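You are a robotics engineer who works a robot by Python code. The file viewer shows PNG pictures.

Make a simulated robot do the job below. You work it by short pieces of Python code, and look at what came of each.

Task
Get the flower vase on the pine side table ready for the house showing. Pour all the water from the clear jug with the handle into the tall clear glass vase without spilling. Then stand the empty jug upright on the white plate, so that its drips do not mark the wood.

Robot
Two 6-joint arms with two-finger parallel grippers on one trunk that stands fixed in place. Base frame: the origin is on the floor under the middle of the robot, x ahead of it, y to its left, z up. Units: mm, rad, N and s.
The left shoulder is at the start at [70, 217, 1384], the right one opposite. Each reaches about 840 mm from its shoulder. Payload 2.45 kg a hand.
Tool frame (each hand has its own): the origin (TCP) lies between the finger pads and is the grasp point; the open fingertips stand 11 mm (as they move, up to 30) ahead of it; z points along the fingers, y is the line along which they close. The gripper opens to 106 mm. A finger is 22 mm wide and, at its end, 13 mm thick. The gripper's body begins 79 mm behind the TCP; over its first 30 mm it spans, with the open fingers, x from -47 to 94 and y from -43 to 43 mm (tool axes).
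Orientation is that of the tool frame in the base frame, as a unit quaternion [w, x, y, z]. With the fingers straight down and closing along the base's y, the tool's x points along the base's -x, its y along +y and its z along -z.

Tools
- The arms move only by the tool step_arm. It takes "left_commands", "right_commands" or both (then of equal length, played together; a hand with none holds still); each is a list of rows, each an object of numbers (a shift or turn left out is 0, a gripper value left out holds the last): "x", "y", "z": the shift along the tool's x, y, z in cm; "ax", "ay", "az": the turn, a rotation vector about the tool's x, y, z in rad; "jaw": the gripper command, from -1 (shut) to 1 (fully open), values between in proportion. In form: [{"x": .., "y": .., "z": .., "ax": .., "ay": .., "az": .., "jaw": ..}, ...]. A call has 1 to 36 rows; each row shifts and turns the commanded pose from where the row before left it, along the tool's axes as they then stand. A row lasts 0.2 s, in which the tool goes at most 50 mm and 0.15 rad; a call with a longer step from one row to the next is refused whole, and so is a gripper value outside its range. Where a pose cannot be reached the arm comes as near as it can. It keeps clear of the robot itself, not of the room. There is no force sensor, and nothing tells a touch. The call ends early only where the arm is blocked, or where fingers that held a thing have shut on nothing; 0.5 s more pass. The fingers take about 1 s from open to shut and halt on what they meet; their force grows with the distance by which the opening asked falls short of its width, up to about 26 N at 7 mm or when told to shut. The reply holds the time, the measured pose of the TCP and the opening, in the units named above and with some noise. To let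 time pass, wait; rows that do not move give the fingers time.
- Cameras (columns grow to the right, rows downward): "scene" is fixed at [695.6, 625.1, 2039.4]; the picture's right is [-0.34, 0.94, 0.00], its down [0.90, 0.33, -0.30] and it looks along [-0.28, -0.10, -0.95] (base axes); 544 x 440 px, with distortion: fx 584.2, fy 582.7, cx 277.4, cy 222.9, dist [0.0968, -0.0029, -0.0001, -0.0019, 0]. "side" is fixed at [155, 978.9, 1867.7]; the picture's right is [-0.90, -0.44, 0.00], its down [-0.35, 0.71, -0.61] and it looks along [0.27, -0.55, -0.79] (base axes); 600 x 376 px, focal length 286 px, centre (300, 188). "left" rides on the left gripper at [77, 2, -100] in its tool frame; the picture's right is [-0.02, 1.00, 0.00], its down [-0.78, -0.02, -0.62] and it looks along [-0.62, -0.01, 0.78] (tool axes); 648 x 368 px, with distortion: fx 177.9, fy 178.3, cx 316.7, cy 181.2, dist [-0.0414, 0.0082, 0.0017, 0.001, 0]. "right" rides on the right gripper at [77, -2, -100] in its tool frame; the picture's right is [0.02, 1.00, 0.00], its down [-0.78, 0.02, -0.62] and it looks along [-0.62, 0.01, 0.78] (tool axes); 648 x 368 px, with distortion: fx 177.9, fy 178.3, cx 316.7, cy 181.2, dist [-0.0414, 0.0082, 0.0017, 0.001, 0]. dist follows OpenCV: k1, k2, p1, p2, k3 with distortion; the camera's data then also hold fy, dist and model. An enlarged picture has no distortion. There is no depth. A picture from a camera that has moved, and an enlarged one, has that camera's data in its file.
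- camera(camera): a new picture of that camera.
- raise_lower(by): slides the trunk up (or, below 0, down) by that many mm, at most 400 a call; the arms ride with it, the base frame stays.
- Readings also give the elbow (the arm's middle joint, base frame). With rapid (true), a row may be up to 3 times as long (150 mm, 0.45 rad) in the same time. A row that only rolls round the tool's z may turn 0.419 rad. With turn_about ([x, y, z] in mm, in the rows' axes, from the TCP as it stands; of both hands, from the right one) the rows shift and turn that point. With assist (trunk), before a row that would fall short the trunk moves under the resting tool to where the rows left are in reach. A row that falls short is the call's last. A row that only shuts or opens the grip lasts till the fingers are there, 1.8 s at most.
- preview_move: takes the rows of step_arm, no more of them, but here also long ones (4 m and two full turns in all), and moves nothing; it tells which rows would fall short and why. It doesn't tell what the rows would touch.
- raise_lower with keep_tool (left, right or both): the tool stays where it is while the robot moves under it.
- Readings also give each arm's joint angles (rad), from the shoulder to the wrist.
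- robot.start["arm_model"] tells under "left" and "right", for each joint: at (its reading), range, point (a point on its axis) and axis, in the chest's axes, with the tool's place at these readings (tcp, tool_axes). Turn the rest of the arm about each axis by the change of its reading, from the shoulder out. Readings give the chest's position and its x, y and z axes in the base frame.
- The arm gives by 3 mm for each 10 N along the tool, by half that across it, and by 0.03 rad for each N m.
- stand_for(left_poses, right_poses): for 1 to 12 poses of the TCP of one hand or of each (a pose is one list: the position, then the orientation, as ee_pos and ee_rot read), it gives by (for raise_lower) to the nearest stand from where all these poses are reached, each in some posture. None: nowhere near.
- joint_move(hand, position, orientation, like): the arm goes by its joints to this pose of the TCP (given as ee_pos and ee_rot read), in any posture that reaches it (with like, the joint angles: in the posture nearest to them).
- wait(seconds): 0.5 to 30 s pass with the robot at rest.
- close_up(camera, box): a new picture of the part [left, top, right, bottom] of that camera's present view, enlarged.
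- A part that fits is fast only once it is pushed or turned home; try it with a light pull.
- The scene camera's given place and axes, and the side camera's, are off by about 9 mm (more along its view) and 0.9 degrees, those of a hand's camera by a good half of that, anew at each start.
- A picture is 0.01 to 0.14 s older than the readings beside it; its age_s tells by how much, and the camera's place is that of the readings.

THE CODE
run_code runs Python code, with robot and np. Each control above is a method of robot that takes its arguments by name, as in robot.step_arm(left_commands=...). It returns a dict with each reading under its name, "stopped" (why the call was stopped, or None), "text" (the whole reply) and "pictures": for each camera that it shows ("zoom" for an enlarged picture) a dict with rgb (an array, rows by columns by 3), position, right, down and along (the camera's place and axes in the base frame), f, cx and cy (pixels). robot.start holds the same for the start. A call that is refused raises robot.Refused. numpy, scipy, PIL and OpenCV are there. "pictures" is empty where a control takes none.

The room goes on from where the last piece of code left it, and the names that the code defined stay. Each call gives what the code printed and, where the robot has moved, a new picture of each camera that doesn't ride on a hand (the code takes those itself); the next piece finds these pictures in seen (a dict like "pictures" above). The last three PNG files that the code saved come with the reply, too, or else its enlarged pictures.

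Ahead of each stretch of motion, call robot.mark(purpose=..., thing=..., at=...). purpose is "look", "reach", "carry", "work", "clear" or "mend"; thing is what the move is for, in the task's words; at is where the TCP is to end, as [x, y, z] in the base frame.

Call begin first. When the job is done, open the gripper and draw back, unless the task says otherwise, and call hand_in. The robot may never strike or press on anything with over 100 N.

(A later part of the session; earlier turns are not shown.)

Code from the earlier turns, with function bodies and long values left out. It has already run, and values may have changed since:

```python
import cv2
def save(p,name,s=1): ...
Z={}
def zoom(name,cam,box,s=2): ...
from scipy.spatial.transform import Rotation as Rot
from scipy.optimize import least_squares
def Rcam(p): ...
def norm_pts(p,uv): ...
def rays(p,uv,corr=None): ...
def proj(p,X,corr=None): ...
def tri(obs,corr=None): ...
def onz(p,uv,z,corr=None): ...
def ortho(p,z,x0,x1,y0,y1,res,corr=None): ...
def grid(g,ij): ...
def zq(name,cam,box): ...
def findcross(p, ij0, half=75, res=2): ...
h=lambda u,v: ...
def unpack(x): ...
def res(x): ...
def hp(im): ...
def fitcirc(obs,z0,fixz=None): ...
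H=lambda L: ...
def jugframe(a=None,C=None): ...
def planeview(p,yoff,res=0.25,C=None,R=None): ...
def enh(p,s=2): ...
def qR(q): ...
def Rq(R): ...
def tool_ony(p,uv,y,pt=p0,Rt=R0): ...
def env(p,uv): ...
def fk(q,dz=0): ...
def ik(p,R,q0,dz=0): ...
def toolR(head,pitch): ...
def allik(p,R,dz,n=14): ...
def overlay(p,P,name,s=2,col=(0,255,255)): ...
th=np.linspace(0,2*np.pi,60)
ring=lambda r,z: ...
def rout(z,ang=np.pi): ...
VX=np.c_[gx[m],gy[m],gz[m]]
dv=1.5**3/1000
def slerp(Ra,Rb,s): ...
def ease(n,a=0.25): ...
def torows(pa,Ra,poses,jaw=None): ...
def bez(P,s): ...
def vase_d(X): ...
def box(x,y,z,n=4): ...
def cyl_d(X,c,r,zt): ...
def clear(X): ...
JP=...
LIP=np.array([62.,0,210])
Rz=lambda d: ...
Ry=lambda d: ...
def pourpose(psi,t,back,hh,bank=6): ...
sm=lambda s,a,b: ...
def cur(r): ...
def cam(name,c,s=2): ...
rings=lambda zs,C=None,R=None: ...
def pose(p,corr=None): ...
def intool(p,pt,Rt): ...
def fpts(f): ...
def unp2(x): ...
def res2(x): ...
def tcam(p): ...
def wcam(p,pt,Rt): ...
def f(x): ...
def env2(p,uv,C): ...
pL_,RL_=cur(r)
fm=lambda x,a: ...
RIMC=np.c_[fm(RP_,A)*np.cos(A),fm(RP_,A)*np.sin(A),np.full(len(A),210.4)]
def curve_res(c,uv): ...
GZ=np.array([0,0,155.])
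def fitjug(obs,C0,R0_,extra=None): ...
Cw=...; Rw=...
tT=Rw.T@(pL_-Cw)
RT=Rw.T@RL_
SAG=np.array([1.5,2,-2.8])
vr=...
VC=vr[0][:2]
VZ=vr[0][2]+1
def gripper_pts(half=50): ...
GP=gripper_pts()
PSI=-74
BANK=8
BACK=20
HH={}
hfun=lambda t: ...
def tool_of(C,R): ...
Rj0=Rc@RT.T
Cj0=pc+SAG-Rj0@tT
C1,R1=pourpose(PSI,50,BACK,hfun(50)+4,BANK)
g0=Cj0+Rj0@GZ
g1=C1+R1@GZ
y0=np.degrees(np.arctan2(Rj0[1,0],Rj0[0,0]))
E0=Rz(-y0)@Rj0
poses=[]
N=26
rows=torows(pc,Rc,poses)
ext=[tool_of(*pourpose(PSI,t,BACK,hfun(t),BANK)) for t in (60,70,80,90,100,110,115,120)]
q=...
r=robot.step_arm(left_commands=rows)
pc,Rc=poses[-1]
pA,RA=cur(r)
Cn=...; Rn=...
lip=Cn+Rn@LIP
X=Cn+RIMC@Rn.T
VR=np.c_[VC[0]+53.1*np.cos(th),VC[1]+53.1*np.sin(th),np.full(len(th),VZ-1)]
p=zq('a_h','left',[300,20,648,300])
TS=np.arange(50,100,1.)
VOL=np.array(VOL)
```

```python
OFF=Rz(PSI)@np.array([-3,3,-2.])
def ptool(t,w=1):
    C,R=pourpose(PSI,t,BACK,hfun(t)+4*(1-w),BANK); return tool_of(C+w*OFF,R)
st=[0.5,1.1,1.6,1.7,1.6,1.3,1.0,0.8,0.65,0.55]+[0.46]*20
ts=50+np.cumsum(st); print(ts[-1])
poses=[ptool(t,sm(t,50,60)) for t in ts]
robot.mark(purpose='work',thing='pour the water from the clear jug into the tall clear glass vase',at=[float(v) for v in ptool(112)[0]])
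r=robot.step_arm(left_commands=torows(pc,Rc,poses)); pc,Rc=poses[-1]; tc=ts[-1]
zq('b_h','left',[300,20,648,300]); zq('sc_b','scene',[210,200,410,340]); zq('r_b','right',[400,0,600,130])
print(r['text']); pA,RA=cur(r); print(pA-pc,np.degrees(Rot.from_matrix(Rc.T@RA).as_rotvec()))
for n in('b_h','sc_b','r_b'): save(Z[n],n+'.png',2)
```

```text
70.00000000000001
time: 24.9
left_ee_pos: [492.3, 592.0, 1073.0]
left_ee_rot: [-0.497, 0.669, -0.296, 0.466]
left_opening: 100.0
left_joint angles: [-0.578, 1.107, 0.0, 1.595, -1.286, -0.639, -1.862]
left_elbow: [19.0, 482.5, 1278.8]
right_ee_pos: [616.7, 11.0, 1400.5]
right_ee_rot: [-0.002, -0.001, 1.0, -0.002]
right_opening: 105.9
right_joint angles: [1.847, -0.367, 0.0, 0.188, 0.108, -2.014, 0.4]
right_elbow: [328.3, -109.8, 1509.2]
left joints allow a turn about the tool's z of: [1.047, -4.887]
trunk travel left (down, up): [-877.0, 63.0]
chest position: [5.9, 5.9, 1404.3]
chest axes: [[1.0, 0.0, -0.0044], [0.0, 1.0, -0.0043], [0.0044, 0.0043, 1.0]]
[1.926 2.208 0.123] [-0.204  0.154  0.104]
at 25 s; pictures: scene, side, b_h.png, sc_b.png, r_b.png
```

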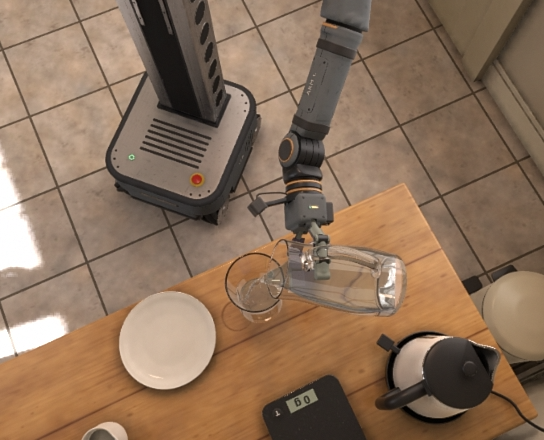

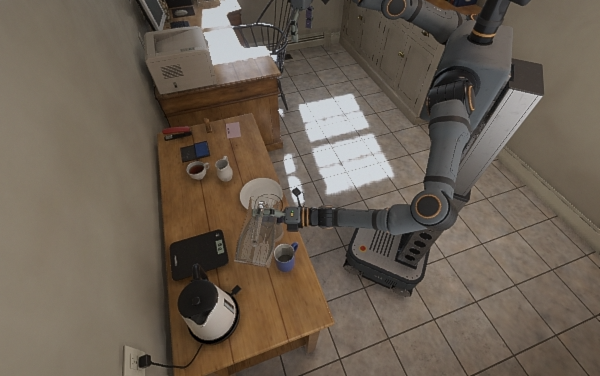

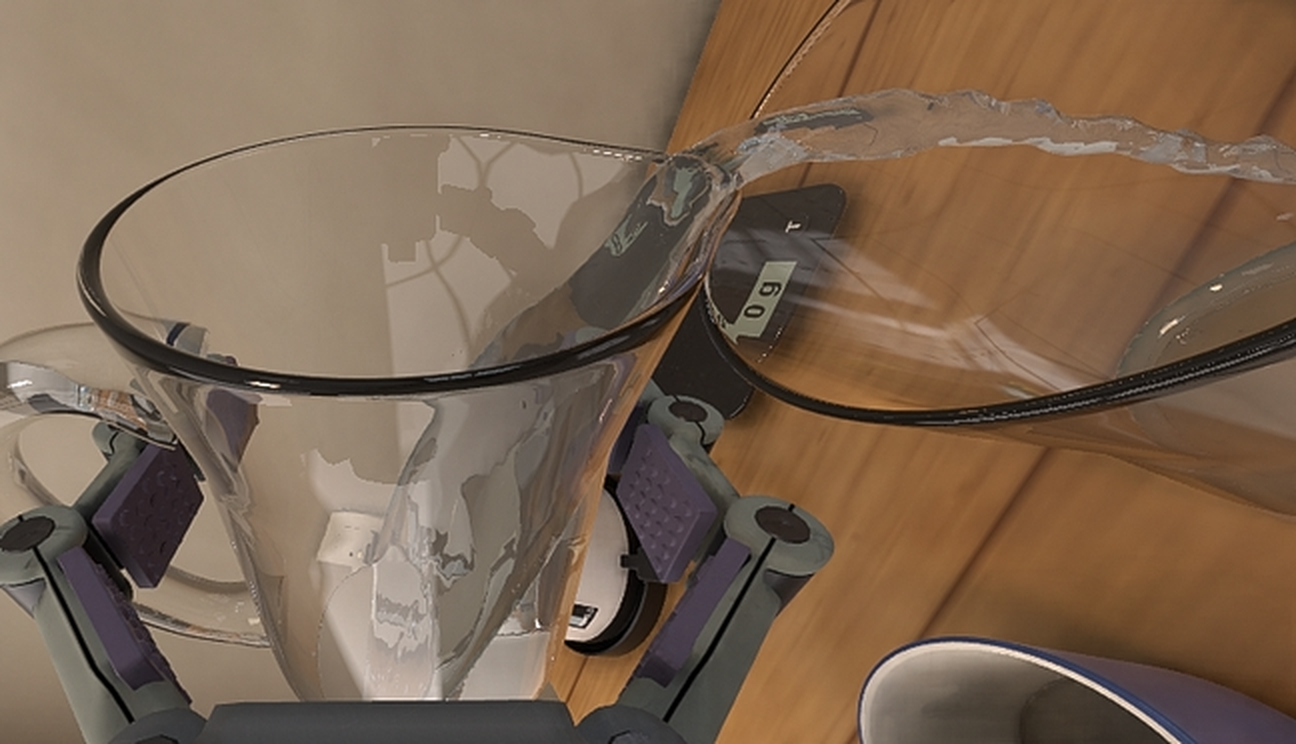

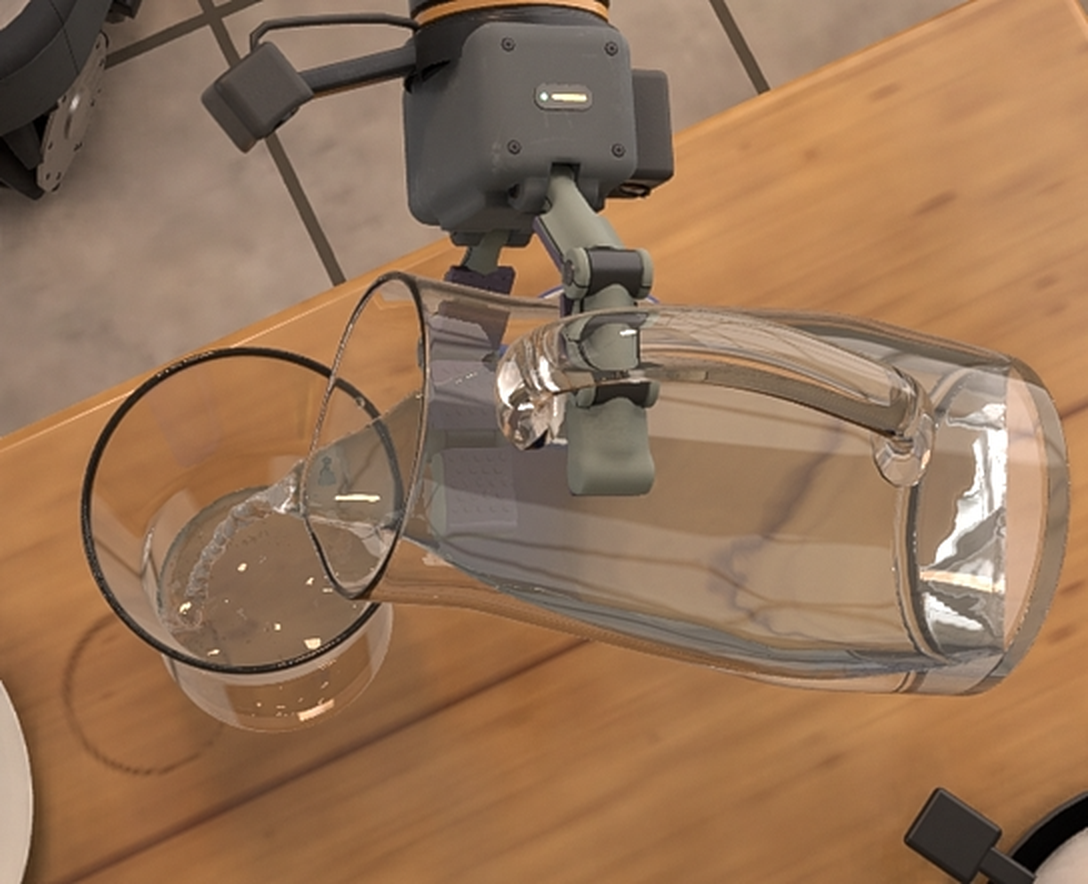

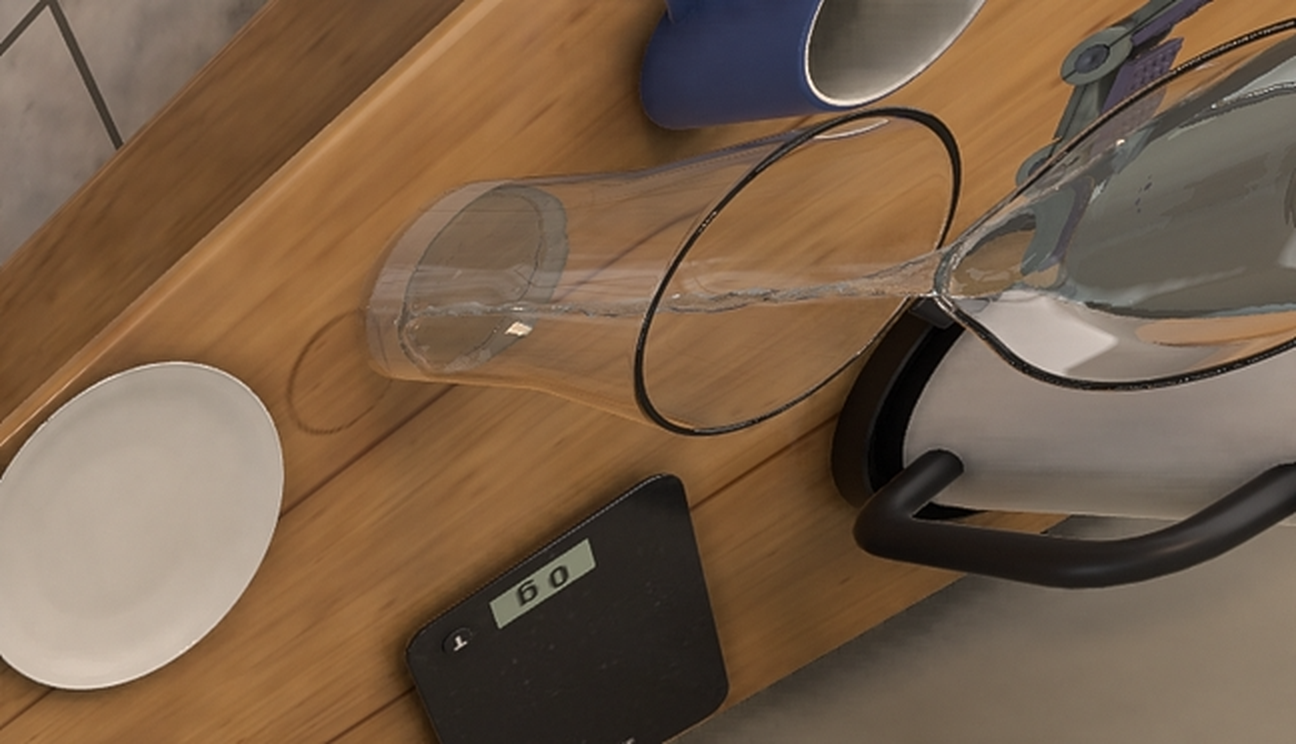

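```python
st=list(np.r_[np.full(20,0.48),np.linspace(0.5,0.72,16)]); ts=tc+np.cumsum(st)
st2=list(np.r_[np.linspace(0.72,1.1,9),np.linspace(1.2,2.0,6),[2.0,1.8,1.4,0.9,0.4]]); ts2=ts[-1]+np.cumsum(st2); print(ts[-1],ts2[-1])
P1=[ptool(t) for t in ts]; P2=[ptool(t) for t in ts2]
rows1=torows(pc,Rc,P1); rows2=torows(*P1[-1],P2)
r=robot.step_arm(left_commands=rows1); pc,Rc=P1[-1]; tc=ts[-1]
if r['stopped'] is None and abs(r['left_opening']-100)<1.5:
    r=robot.step_arm(left_commands=rows2); pc,Rc=P2[-1]; tc=ts2[-1]
zq('b_h','left',[300,20,648,300]); zq('sc_b','scene',[210,200,430,340]); zq('r_b','right',[430,0,648,130])
print(r['text']); pA,RA=cur(r); print(pA-pc,np.degrees(Rot.from_matrix(Rc.T@RA).as_rotvec()))
for n in('b_h','sc_b','r_b'): save(Z[n],n+'.png',2)
```

```text
89.36000000000001 113.65
time: 41.0
left_ee_pos: [503.7, 545.4, 1092.1]
left_ee_rot: [0.671, -0.492, 0.491, -0.258]
left_opening: 100.0
left_joint angles: [-0.49, 0.946, 0.0, 1.674, -1.349, -0.681, -2.773]
left_elbow: [16.8, 455.5, 1234.6]
right_ee_pos: [615.4, 9.5, 1402.4]
right_ee_rot: [0.0, 0.0, 1.0, -0.001]
right_opening: 105.9
right_joint angles: [1.845, -0.368, 0.0, 0.188, 0.108, -2.014, 0.401]
right_elbow: [328.3, -109.8, 1509.2]
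left joints allow a turn about the tool's z of: [0.175, -5.76]
trunk travel left (down, up): [-877.0, 63.0]
chest position: [4.5, 3.8, 1405.6]
chest axes: [[1.0, 0.0, -0.0037], [0.0, 1.0, -0.003], [0.0037, 0.003, 1.0]]
[0.572 0.088 1.897] [-0.195 -0.03   0.034]
at 41 s; pictures: scene, side, b_h.png, sc_b.png, r_b.png
```

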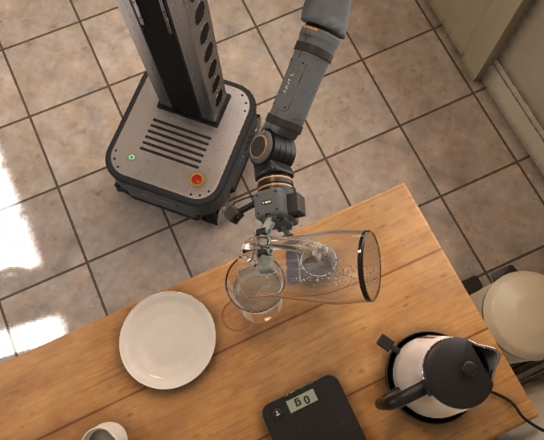

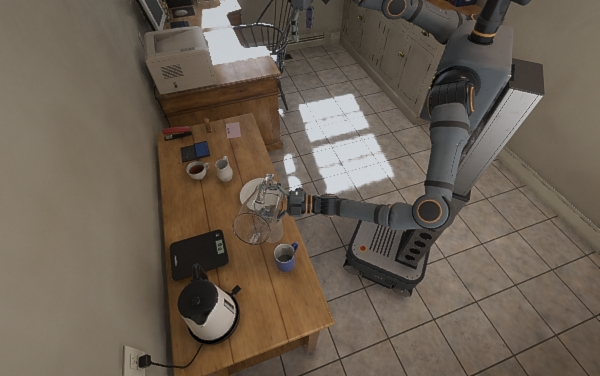

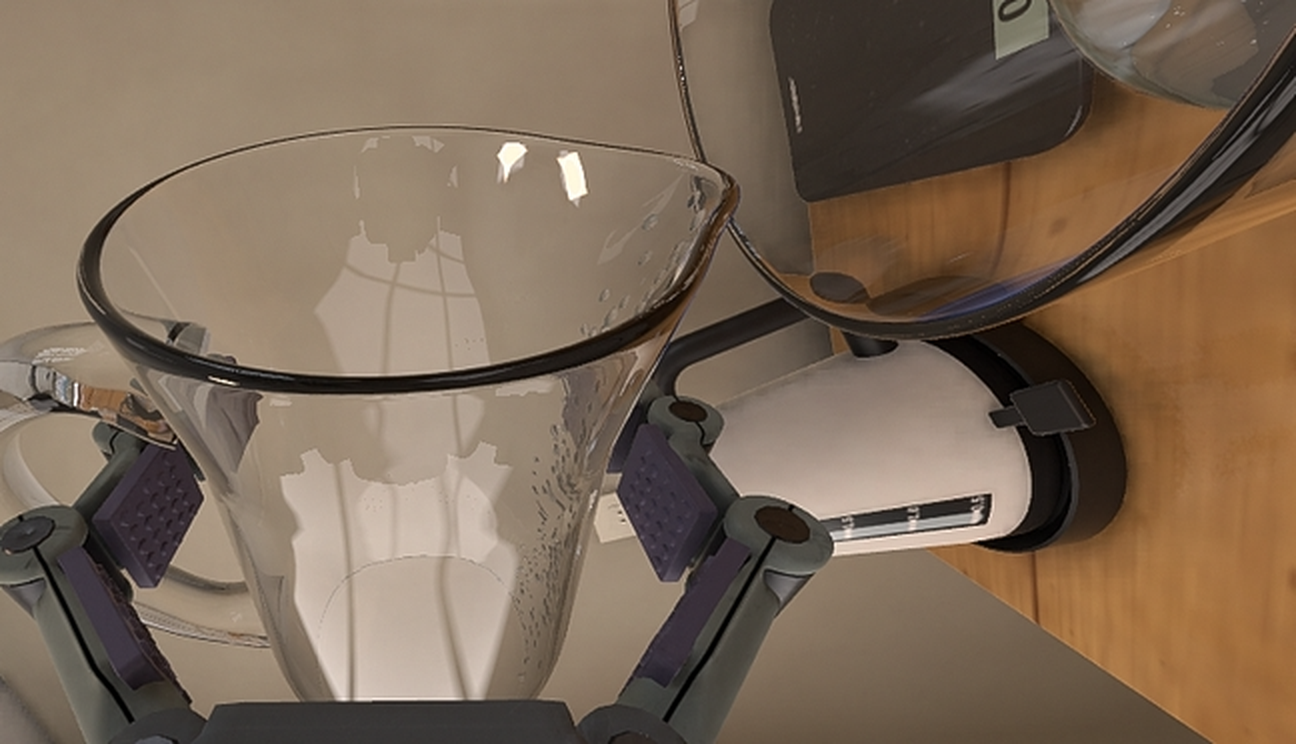

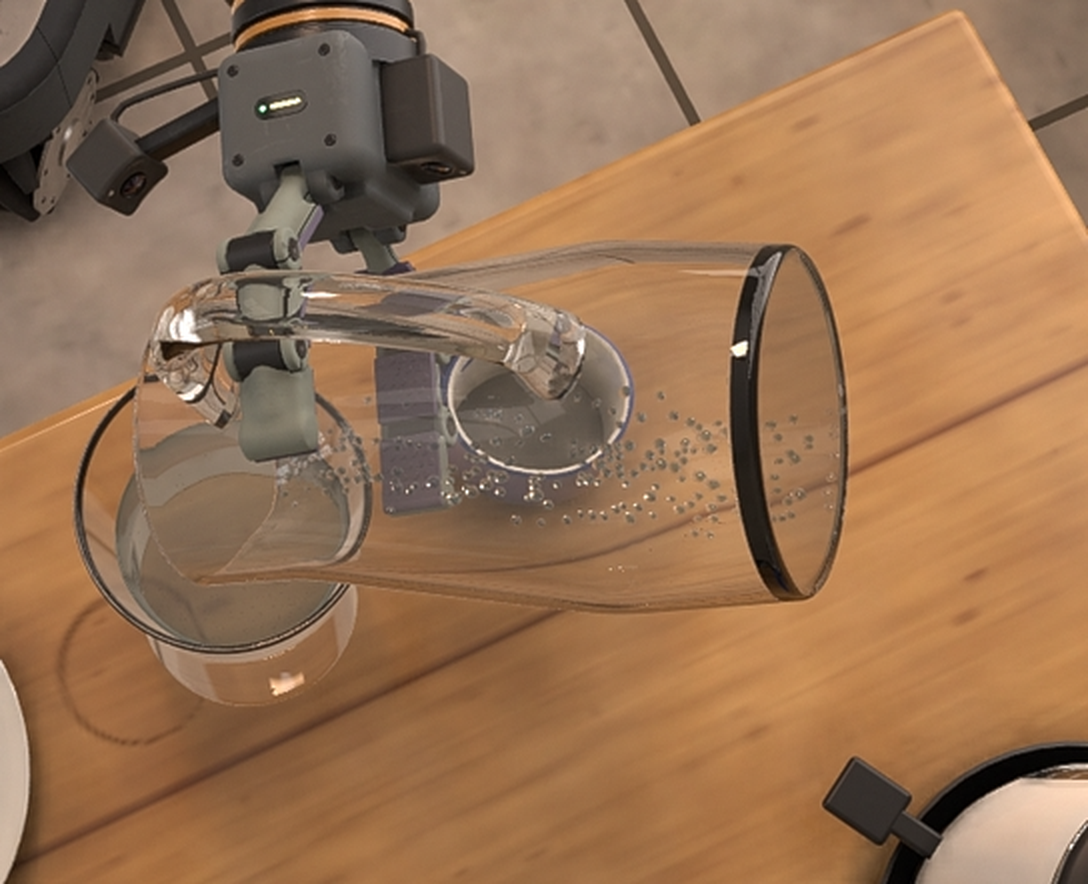

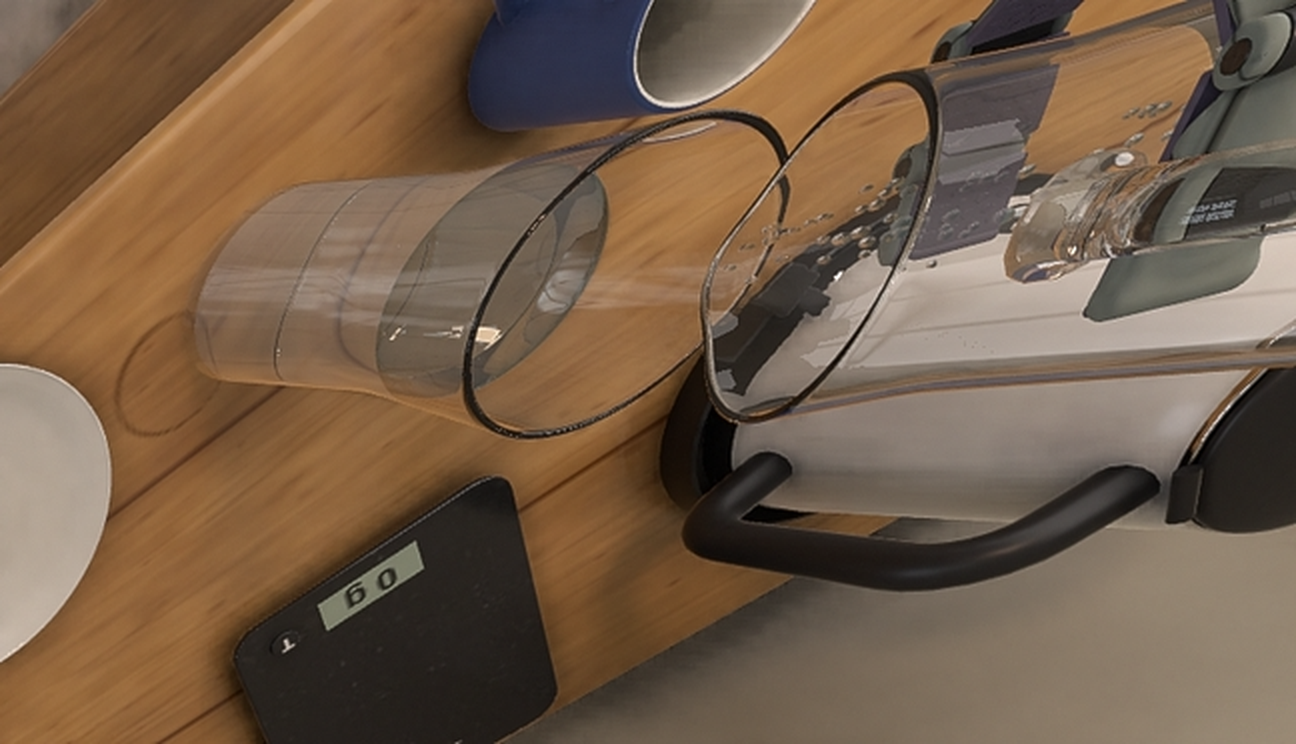

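```python
r=robot.wait(seconds=1.0); print(r['time'],r['left_ee_pos'],r['left_opening'])
def stretch(p,s=2):
    g=p['rgb'].astype(np.float32).mean(2); g=cv2.GaussianBlur(g,(0,0),1.2); d=g-cv2.GaussianBlur(g,(0,0),10)
    return cv2.resize(np.clip(128+d*45,0,255).astype(np.uint8),None,fx=s,fy=s,interpolation=cv2.INTER_CUBIC)
save(stretch(zq('sc_pl2','scene',[105,280,230,400])),'a.png'); save(stretch(zq('r_pl2','right',[372,55,448,128])),'b.png'); save(stretch(Z['l_vase']),'c.png')
pl=fitcirc([(Z['sc_plate'],H([(565,86),(192,470),(896,420),(530,802),(290,211),(800,183),(800,680),(280,700)])),
 (Z['l_vase'],H([(440,432),(302,545),(465,692),(520,457)])),
 (Z['r_vase'],H([(330,364),(436,485),(118,580),(240,698)])),
 (Z['si_vase'],[(275,44),(197,107),(344,98)])],795); print('plate',pl)
```

```text
42.5 [503.7, 545.4, 1092.0] 100.0
plate (array([660.768, 352.592, 798.45 ,  99.687]), 0.37)
at 42 s; pictures: scene, side, a.png, b.png, c.png
```

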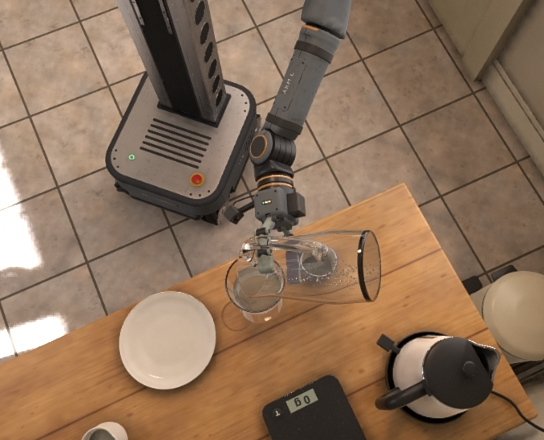

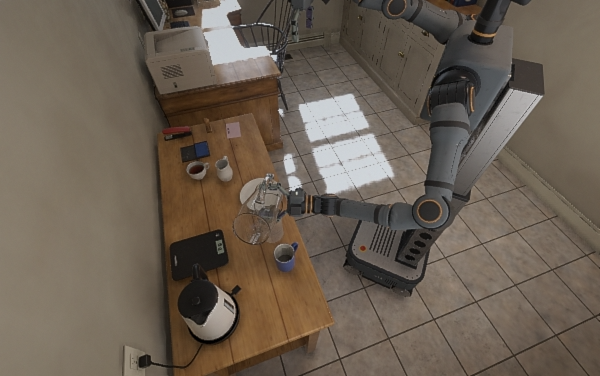

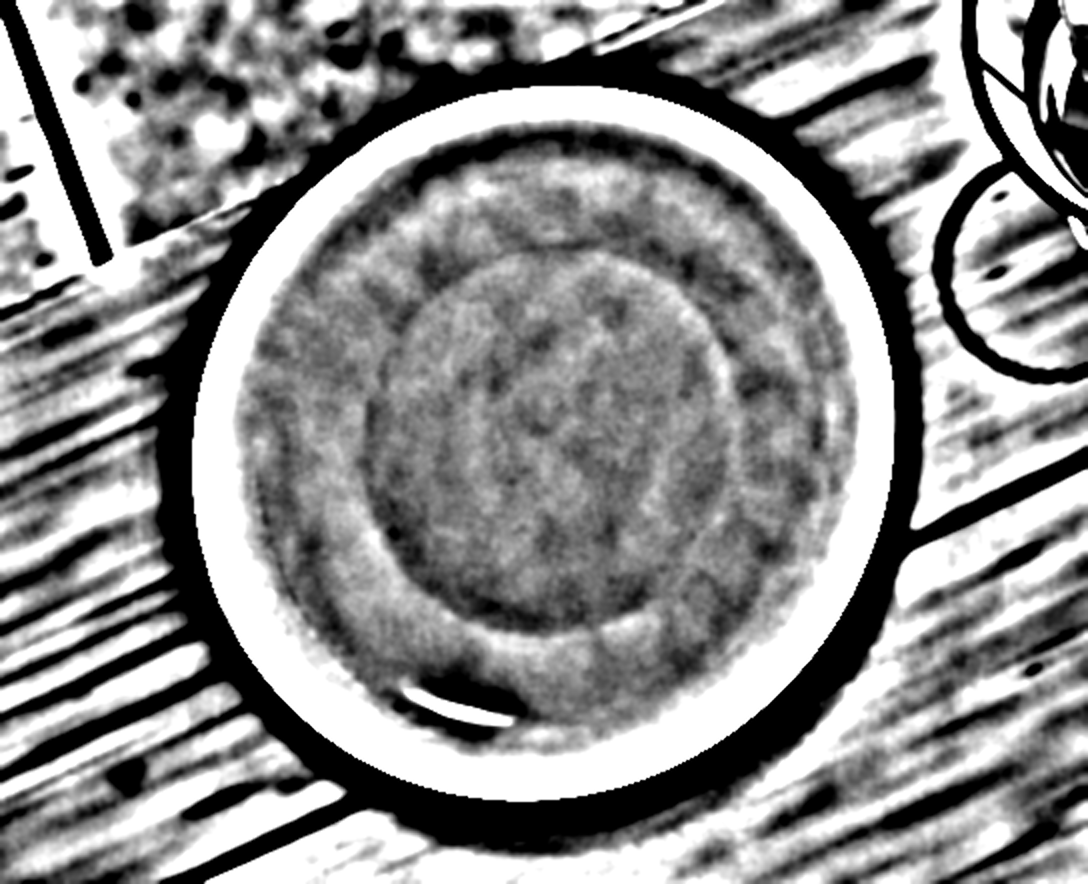

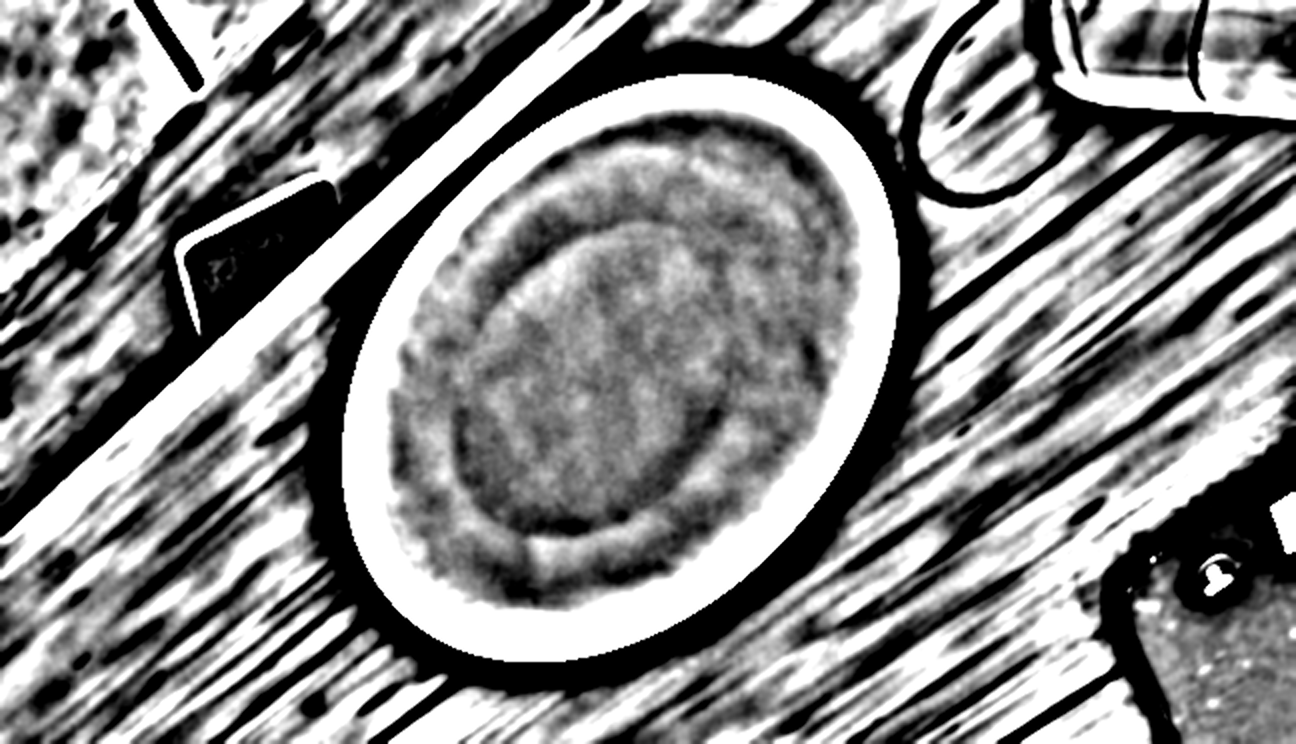

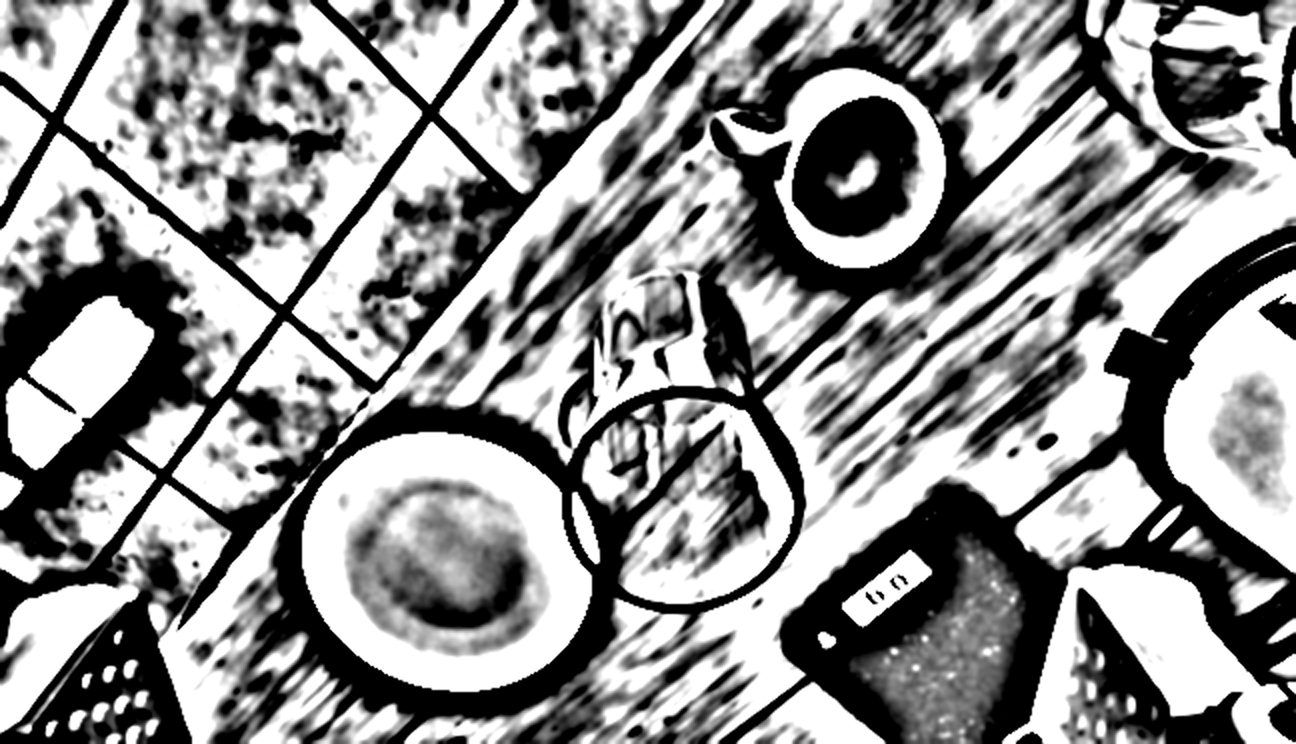

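```python
def c2(p,uv,z):
    P=onz(p,uv,z)[:,:2]; return least_squares(lambda x:np.linalg.norm(P-x[:2],axis=1)-x[2],[*P.mean(0),50]).x
o_r=c2(Z['r_pl2'],H([(710,73),(900,275),(342,460),(535,662),(480,168)]),797.8); o_s=c2(Z['sc_pl2'],H([(565,86),(192,470),(895,420),(530,801)]),797.8); print(o_r,o_s)
for z in (780,783,786,789):
    print(z,c2(Z['r_pl2'],H([(640,222),(550,252),(490,315),(453,430),(560,536),(650,508),(715,435),(490,516)]),z)-[*o_r[:2],0],c2(Z['sc_pl2'],H([(560,250),(690,298),(735,400),(540,633),(440,596),(375,520),(364,430),(440,290),(640,608)]),z)-[*o_s[:2],0])
PC=np.array([660.8,352.6]); HD=28
SAG0=SAG.copy(); SAG=np.array([0.5,0,1.0])
Rj0=Rc@RT.T; Cj0=pc+SAG-Rj0@tT; g0=Cj0+Rj0@GZ
yend=HD-80.6; gE=np.r_[PC,784+155+18]
from scipy.interpolate import CubicSpline,PchipInterpolator
N=28
U=[0,0.18,0.34,0.5,0.66,0.82,1]
Gk=np.array([g0,[506,548,1106],[535,505,1150],[595,425,1168],[648,366,1120],[660,353,1020],gE])
cs=CubicSpline(U,Gk,bc_type='clamped')
poses=[];q=np.array(r['left_joint angles'])
et=np.r_[ease(19,0.22),np.ones(N-19)]
for k in range(N):
    u=(k+1)/N; g=cs(u); t=tc*(1-et[k])
    R=Rz(PSI+(yend-BANK-PSI)*sm(u,0.2,0.7))@Ry(t)@Rz(BANK); C=g-R@GZ
    p,Rt=tool_of(C,R); poses.append((p,Rt)); q,e=ik(p,Rt,q,20); print(p.round(),round(t),q,round(e,1),clear(C+JP@R.T),clear(p+SAG+GP@Rt.T)['vase'],round(np.linalg.norm((C+R@LIP)[:2]-VC)))
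rows=torows(pc,Rc,poses)
print(max(np.linalg.norm([r_['x'],r_['y'],r_['z']]) for r_ in rows),max(np.linalg.norm([r_['ax'],r_['ay'],r_['az']]) for r_ in rows))
print(robot.preview_move(left_commands=torows(pc,Rc,poses+[(poses[-1][0]-[0,0,d],poses[-1][1]) for d in (10,20,28)]))['text'])
```

```text
[662.372 352.76   99.967] [660.597 352.102  99.378]
780 [ 0.718  2.204 54.804] [-0.552 -1.362 54.142]
783 [ 0.177  0.778 54.576] [-0.484 -0.711 54.012]
786 [-0.364 -0.648 54.349] [-0.416 -0.06  53.883]
789 [-0.905 -2.075 54.121] [-0.349  0.59  53.753]
[ 503.  546. 1090.] 113 [-0.459  0.919  0.     1.646 -1.376 -0.649 -2.762] 0.0 {'vase': 15, 'mug': 166, 'kettle': 129, 'table': 237} 24 22
[ 504.  547. 1091.] 111 [-0.461  0.929  0.     1.649 -1.356 -0.649 -2.731] 0.0 {'vase': 17, 'mug': 168, 'kettle': 124, 'table': 239} 24 20
[ 505.  548. 1094.] 106 [-0.468  0.95   0.     1.661 -1.312 -0.651 -2.668] 0.0 {'vase': 22, 'mug': 175, 'kettle': 115, 'table': 244} 25 15
[ 507.  548. 1098.] 99 [-0.479  0.982  0.     1.682 -1.244 -0.656 -2.581] 0.0 {'vase': 30, 'mug': 186, 'kettle': 105, 'table': 252} 27 7
[ 509.  546. 1104.] 91 [-0.493  1.024  0.     1.712 -1.162 -0.667 -2.49 ] 0.0 {'vase': 43, 'mug': 183, 'kettle': 101, 'table': 265} 34 10
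[ 513.  542. 1112.] 84 [-0.508  1.073  0.     1.751 -1.071 -0.685 -2.405] 0.0 {'vase': 59, 'mug': 179, 'kettle': 104, 'table': 265} 43 23
[ 518.  534. 1123.] 76 [-0.514  1.119  0.     1.796 -0.97  -0.709 -2.334] 0.0 {'vase': 60, 'mug': 172, 'kettle': 113, 'table': 257} 54 38
[ 525.  524. 1134.] 68 [-0.501  1.143  0.     1.842 -0.868 -0.73  -2.287] 0.0 {'vase': 55, 'mug': 164, 'kettle': 126, 'table': 251} 67 56
[ 533.  511. 1145.] 61 [-0.457  1.125  0.     1.884 -0.768 -0.739 -2.281] 0.0 {'vase': 46, 'mug': 158, 'kettle': 136, 'table': 245} 81 75
[ 544.  496. 1154.] 53 [-0.383  1.053  0.     1.916 -0.672 -0.736 -2.326] 0.0 {'vase': 28, 'mug': 157, 'kettle': 151, 'table': 241} 94 97
[ 556.  479. 1162.] 45 [-0.29   0.937  0.     1.936 -0.587 -0.733 -2.403] 0.0 {'vase': 16, 'mug': 162, 'kettle': 168, 'table': 238} 109 120
[ 570.  461. 1167.] 38 [-0.197  0.8    0.     1.94  -0.528 -0.736 -2.476] 0.0 {'vase': 12, 'mug': 175, 'kettle': 189, 'table': 234} 121 143
[ 584.  442. 1170.] 30 [-0.112  0.659  0.     1.928 -0.505 -0.74  -2.517] 0.0 {'vase': 9, 'mug': 190, 'kettle': 213, 'table': 231} 133 165
[ 598.  425. 1169.] 22 [-0.04   0.527  0.     1.901 -0.516 -0.736 -2.514] 0.0 {'vase': 20, 'mug': 200, 'kettle': 240, 'table': 227} 146 186
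[ 612.  408. 1165.] 15 [ 0.018  0.414  0.     1.859 -0.552 -0.72  -2.463] 0.0 {'vase': 22, 'mug': 211, 'kettle': 261, 'table': 223} 147 204
[ 626.  394. 1157.] 8 [ 0.064  0.32   0.     1.806 -0.609 -0.691 -2.379] 0.0 {'vase': 25, 'mug': 226, 'kettle': 274, 'table': 218} 139 219
[ 637.  381. 1146.] 3 [ 0.099  0.243  0.     1.742 -0.684 -0.656 -2.29 ] 0.0 {'vase': 51, 'mug': 238, 'kettle': 288, 'table': 210} 133 232
[ 647.  371. 1130.] 0 [ 0.126  0.183  0.     1.671 -0.777 -0.619 -2.211] 0.0 {'vase': 38, 'mug': 235, 'kettle': 299, 'table': 196} 128 244
[ 654.  363. 1112.] 0 [ 0.146  0.142  0.     1.595 -0.881 -0.581 -2.13 ] 0.0 {'vase': 29, 'mug': 230, 'kettle': 306, 'table': 178} 121 255
[ 659.  359. 1090.] 0 [ 0.158  0.116  0.     1.516 -0.993 -0.541 -2.029] 0.0 {'vase': 31, 'mug': 223, 'kettle': 311, 'table': 156} 109 261
[ 661.  356. 1067.] 0 [ 0.169  0.1    0.     1.432 -1.119 -0.506 -1.902] 0.0 {'vase': 35, 'mug': 214, 'kettle': 313, 'table': 133} 94 265
[ 662.  354. 1043.] 0 [ 0.181  0.09   0.     1.345 -1.26  -0.478 -1.753] 0.0 {'vase': 36, 'mug': 206, 'kettle': 315, 'table': 110} 82 267
[ 663.  354. 1021.] 0 [ 0.197  0.083  0.     1.254 -1.41  -0.462 -1.593] 0.0 {'vase': 37, 'mug': 199, 'kettle': 315, 'table': 87} 75 267
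[ 663.  354. 1001.] 0 [ 0.217  0.078  0.     1.164 -1.557 -0.456 -1.436] 0.0 {'vase': 37, 'mug': 195, 'kettle': 315, 'table': 67} 73 268
[663. 354. 984.] 0 [ 0.24   0.073  0.     1.079 -1.688 -0.459 -1.294] 0.0 {'vase': 38, 'mug': 193, 'kettle': 315, 'table': 50} 73 268
[663. 353. 970.] 0 [ 0.262  0.071  0.     1.006 -1.792 -0.468 -1.182] 0.0 {'vase': 38, 'mug': 192, 'kettle': 315, 'table': 37} 73 268
[664. 354. 962.] 0 [ 0.278  0.069  0.     0.955 -1.86  -0.477 -1.108] 0.0 {'vase': 38, 'mug': 192, 'kettle': 315, 'table': 28} 73 268
[664. 354. 959.] 0 [ 0.285  0.068  0.     0.936 -1.884 -0.481 -1.082] 0.0 {'vase': 38, 'mug': 192, 'kettle': 315, 'table': 25} 73 268
2.352560367794325 0.13615714428310635
every row is in reach
at 42 s; pictures: scene, side
```

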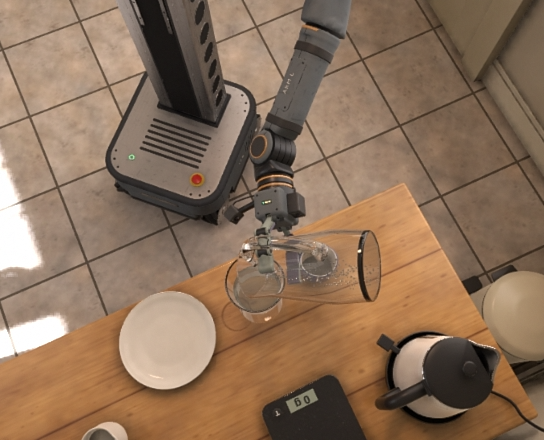

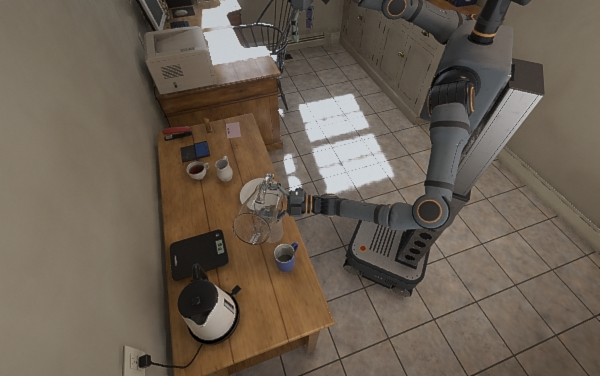

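```python
HD=24; yend=HD-80.6; gE=np.r_[PC,784.5+155+14]; N=29
U=[0,0.18,0.36,0.53,0.68,0.83,1]
Gk=np.array([g0,[503,553,1104],[524,526,1156],[590,432,1192],[647,366,1135],[660,353,1025],gE])
cs=CubicSpline(U,Gk,bc_type='clamped')
poses=[];q=np.array(r['left_joint angles'])
et=np.r_[ease(20,0.2),np.ones(N-20)]
for k in range(N):
    u=(k+1)/N; g=cs(u); t=tc*(1-et[k])
    R=Rz(PSI+(yend-BANK-PSI)*sm(u,0.15,0.6))@Ry(t)@Rz(BANK); C=g-R@GZ
    p,Rt=tool_of(C,R); poses.append((p,Rt)); q,e=ik(p,Rt,q,20); print(p.round(),round(t),q,round(e,1),clear(C+JP@R.T)['vase'],clear(p+SAG+GP@Rt.T)['vase'],round(np.linalg.norm((C+R@LIP)[:2]-VC)))
rows=torows(pc,Rc,poses)
print(max(np.linalg.norm([r_['x'],r_['y'],r_['z']]) for r_ in rows),max(np.linalg.norm([r_['ax'],r_['ay'],r_['az']]) for r_ in rows))
print(robot.preview_move(left_commands=torows(pc,Rc,poses+[(poses[-1][0]-[0,0,d],poses[-1][1]) for d in (10,20,24)]))['text'])
```

```text
[ 503.  546. 1090.] 113 [-0.459  0.918  0.     1.646 -1.376 -0.649 -2.762] 0.0 15 24 21
[ 504.  547. 1091.] 111 [-0.461  0.928  0.     1.649 -1.358 -0.649 -2.73 ] 0.0 17 24 20
[ 504.  549. 1093.] 106 [-0.469  0.948  0.     1.658 -1.317 -0.651 -2.665] 0.0 21 24 15
[ 505.  550. 1096.] 99 [-0.482  0.982  0.     1.675 -1.257 -0.656 -2.573] 0.0 28 25 9
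[ 506.  551. 1101.] 92 [-0.501  1.027  0.     1.697 -1.187 -0.669 -2.474] 0.0 39 31 6
[ 508.  551. 1108.] 85 [-0.525  1.083  0.     1.727 -1.104 -0.693 -2.378] 0.0 53 39 11
[ 510.  550. 1117.] 78 [-0.552  1.151  0.     1.764 -1.012 -0.73  -2.279] 0.0 62 48 19
[ 513.  546. 1127.] 71 [-0.579  1.228  0.     1.805 -0.915 -0.776 -2.177] 0.0 63 60 29
[ 517.  540. 1139.] 64 [-0.596  1.302  0.     1.848 -0.819 -0.824 -2.077] 0.0 60 73 41
[ 524.  530. 1151.] 57 [-0.584  1.343  0.     1.891 -0.727 -0.856 -2.009] 0.0 53 88 57
[ 533.  517. 1163.] 50 [-0.514  1.299  0.     1.93  -0.643 -0.849 -2.026] 0.0 40 105 75
[ 544.  500. 1175.] 43 [-0.401  1.176  0.     1.963 -0.559 -0.826 -2.125] 0.0 25 121 97
[ 558.  480. 1184.] 35 [-0.28   1.018  0.     1.982 -0.484 -0.812 -2.251] 0.0 27 135 120
[ 572.  460. 1191.] 28 [-0.169  0.85   0.     1.985 -0.436 -0.808 -2.359] 0.0 29 149 144
[ 587.  439. 1194.] 21 [-0.078  0.688  0.     1.97  -0.423 -0.801 -2.424] 0.0 36 163 167
[ 603.  420. 1191.] 14 [-0.008  0.545  0.     1.936 -0.44  -0.779 -2.437] 0.0 44 168 188
[ 618.  402. 1183.] 7 [ 0.043  0.427  0.     1.887 -0.476 -0.738 -2.405] 0.0 37 160 207
[ 632.  386. 1169.] 3 [ 0.079  0.333  0.     1.824 -0.528 -0.685 -2.361] 0.0 48 150 224
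[ 643.  374. 1152.] 0 [ 0.105  0.258  0.     1.751 -0.602 -0.627 -2.318] 0.0 57 139 239
[ 652.  364. 1131.] 0 [ 0.123  0.203  0.     1.672 -0.696 -0.57  -2.263] 0.0 41 129 252
[ 658.  359. 1106.] 0 [ 0.134  0.167  0.     1.588 -0.809 -0.514 -2.172] 0.0 32 117 260
[ 661.  355. 1080.] 0 [ 0.143  0.144  0.     1.5   -0.947 -0.462 -2.042] 0.0 35 102 264
[ 662.  354. 1054.] 0 [ 0.154  0.129  0.     1.407 -1.112 -0.42  -1.876] 0.0 37 86 266
[ 663.  354. 1029.] 0 [ 0.169  0.119  0.     1.309 -1.303 -0.391 -1.68 ] 0.0 37 74 267
[ 663.  354. 1005.] 0 [ 0.19   0.111  0.     1.21  -1.504 -0.378 -1.472] 0.0 38 69 267
[663. 353. 985.] 0 [ 0.215  0.104  0.     1.113 -1.692 -0.38  -1.278] 0.0 38 69 267
[663. 353. 969.] 0 [ 0.239  0.099  0.     1.029 -1.842 -0.392 -1.123] 0.0 38 69 268
[664. 353. 959.] 0 [ 0.259  0.096  0.     0.968 -1.938 -0.405 -1.022] 0.0 38 69 268
[664. 353. 955.] 0 [ 0.267  0.095  0.     0.945 -1.972 -0.411 -0.986] 0.0 38 69 268
2.6403423528204524 0.12538225837251105
every row is in reach
at 42 s; pictures: scene, side
```

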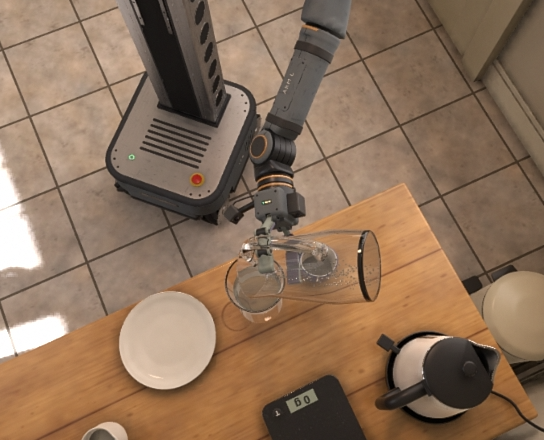

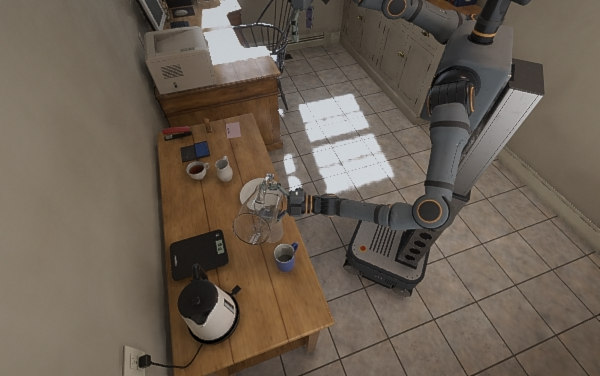

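```python
robot.mark(purpose='carry',thing='empty jug to the white plate',at=[float(v) for v in poses[-1][0]-[0,0,14]])
r=robot.step_arm(left_commands=rows); print(r['text']); pc,Rc=poses[-1]
pA,RA=cur(r); print(pA-pc,np.degrees(Rot.from_matrix(Rc.T@RA).as_rotvec()))
Rn=RA@RT.T; Cn=pA-Rn@tT; print(Cn,Rn[:,2])
zoom('e_jug','left',[170,20,450,260]); zoom('sc_e','scene',[90,250,290,400]); zoom('si_e','side',[225,150,305,235])
```

```text
time: 48.7
left_ee_pos: [661.9, 356.0, 954.0]
left_ee_rot: [-0.146, 0.741, 0.151, 0.638]
left_opening: 100.0
left_joint angles: [0.236, 0.098, 0.0, 0.993, -1.936, -0.408, -1.04]
left_elbow: [167.5, 246.0, 1121.7]
right_ee_pos: [616.1, 9.4, 1402.4]
right_ee_rot: [-0.001, 0.0, 1.0, -0.001]
right_opening: 105.9
right_joint angles: [1.845, -0.372, 0.0, 0.192, 0.108, -2.016, 0.405]
right_elbow: [329.5, -107.9, 1506.1]
left joints allow a turn about the tool's z of: [1.92, -4.014]
trunk travel left (down, up): [-877.0, 63.0]
chest position: [6.2, 3.0, 1404.5]
chest axes: [[1.0, 0.0, -0.0048], [0.0, 1.0, -0.0017], [0.0048, 0.0017, 1.0]]
[-1.702  2.712 -1.344] [ 0.261 -0.16   1.049]
[656.988 357.828 796.207] [ 0.01  -0.016  1.   ]
at 49 s; pictures: scene, side, e_jug.png, sc_e.png, si_e.png
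```

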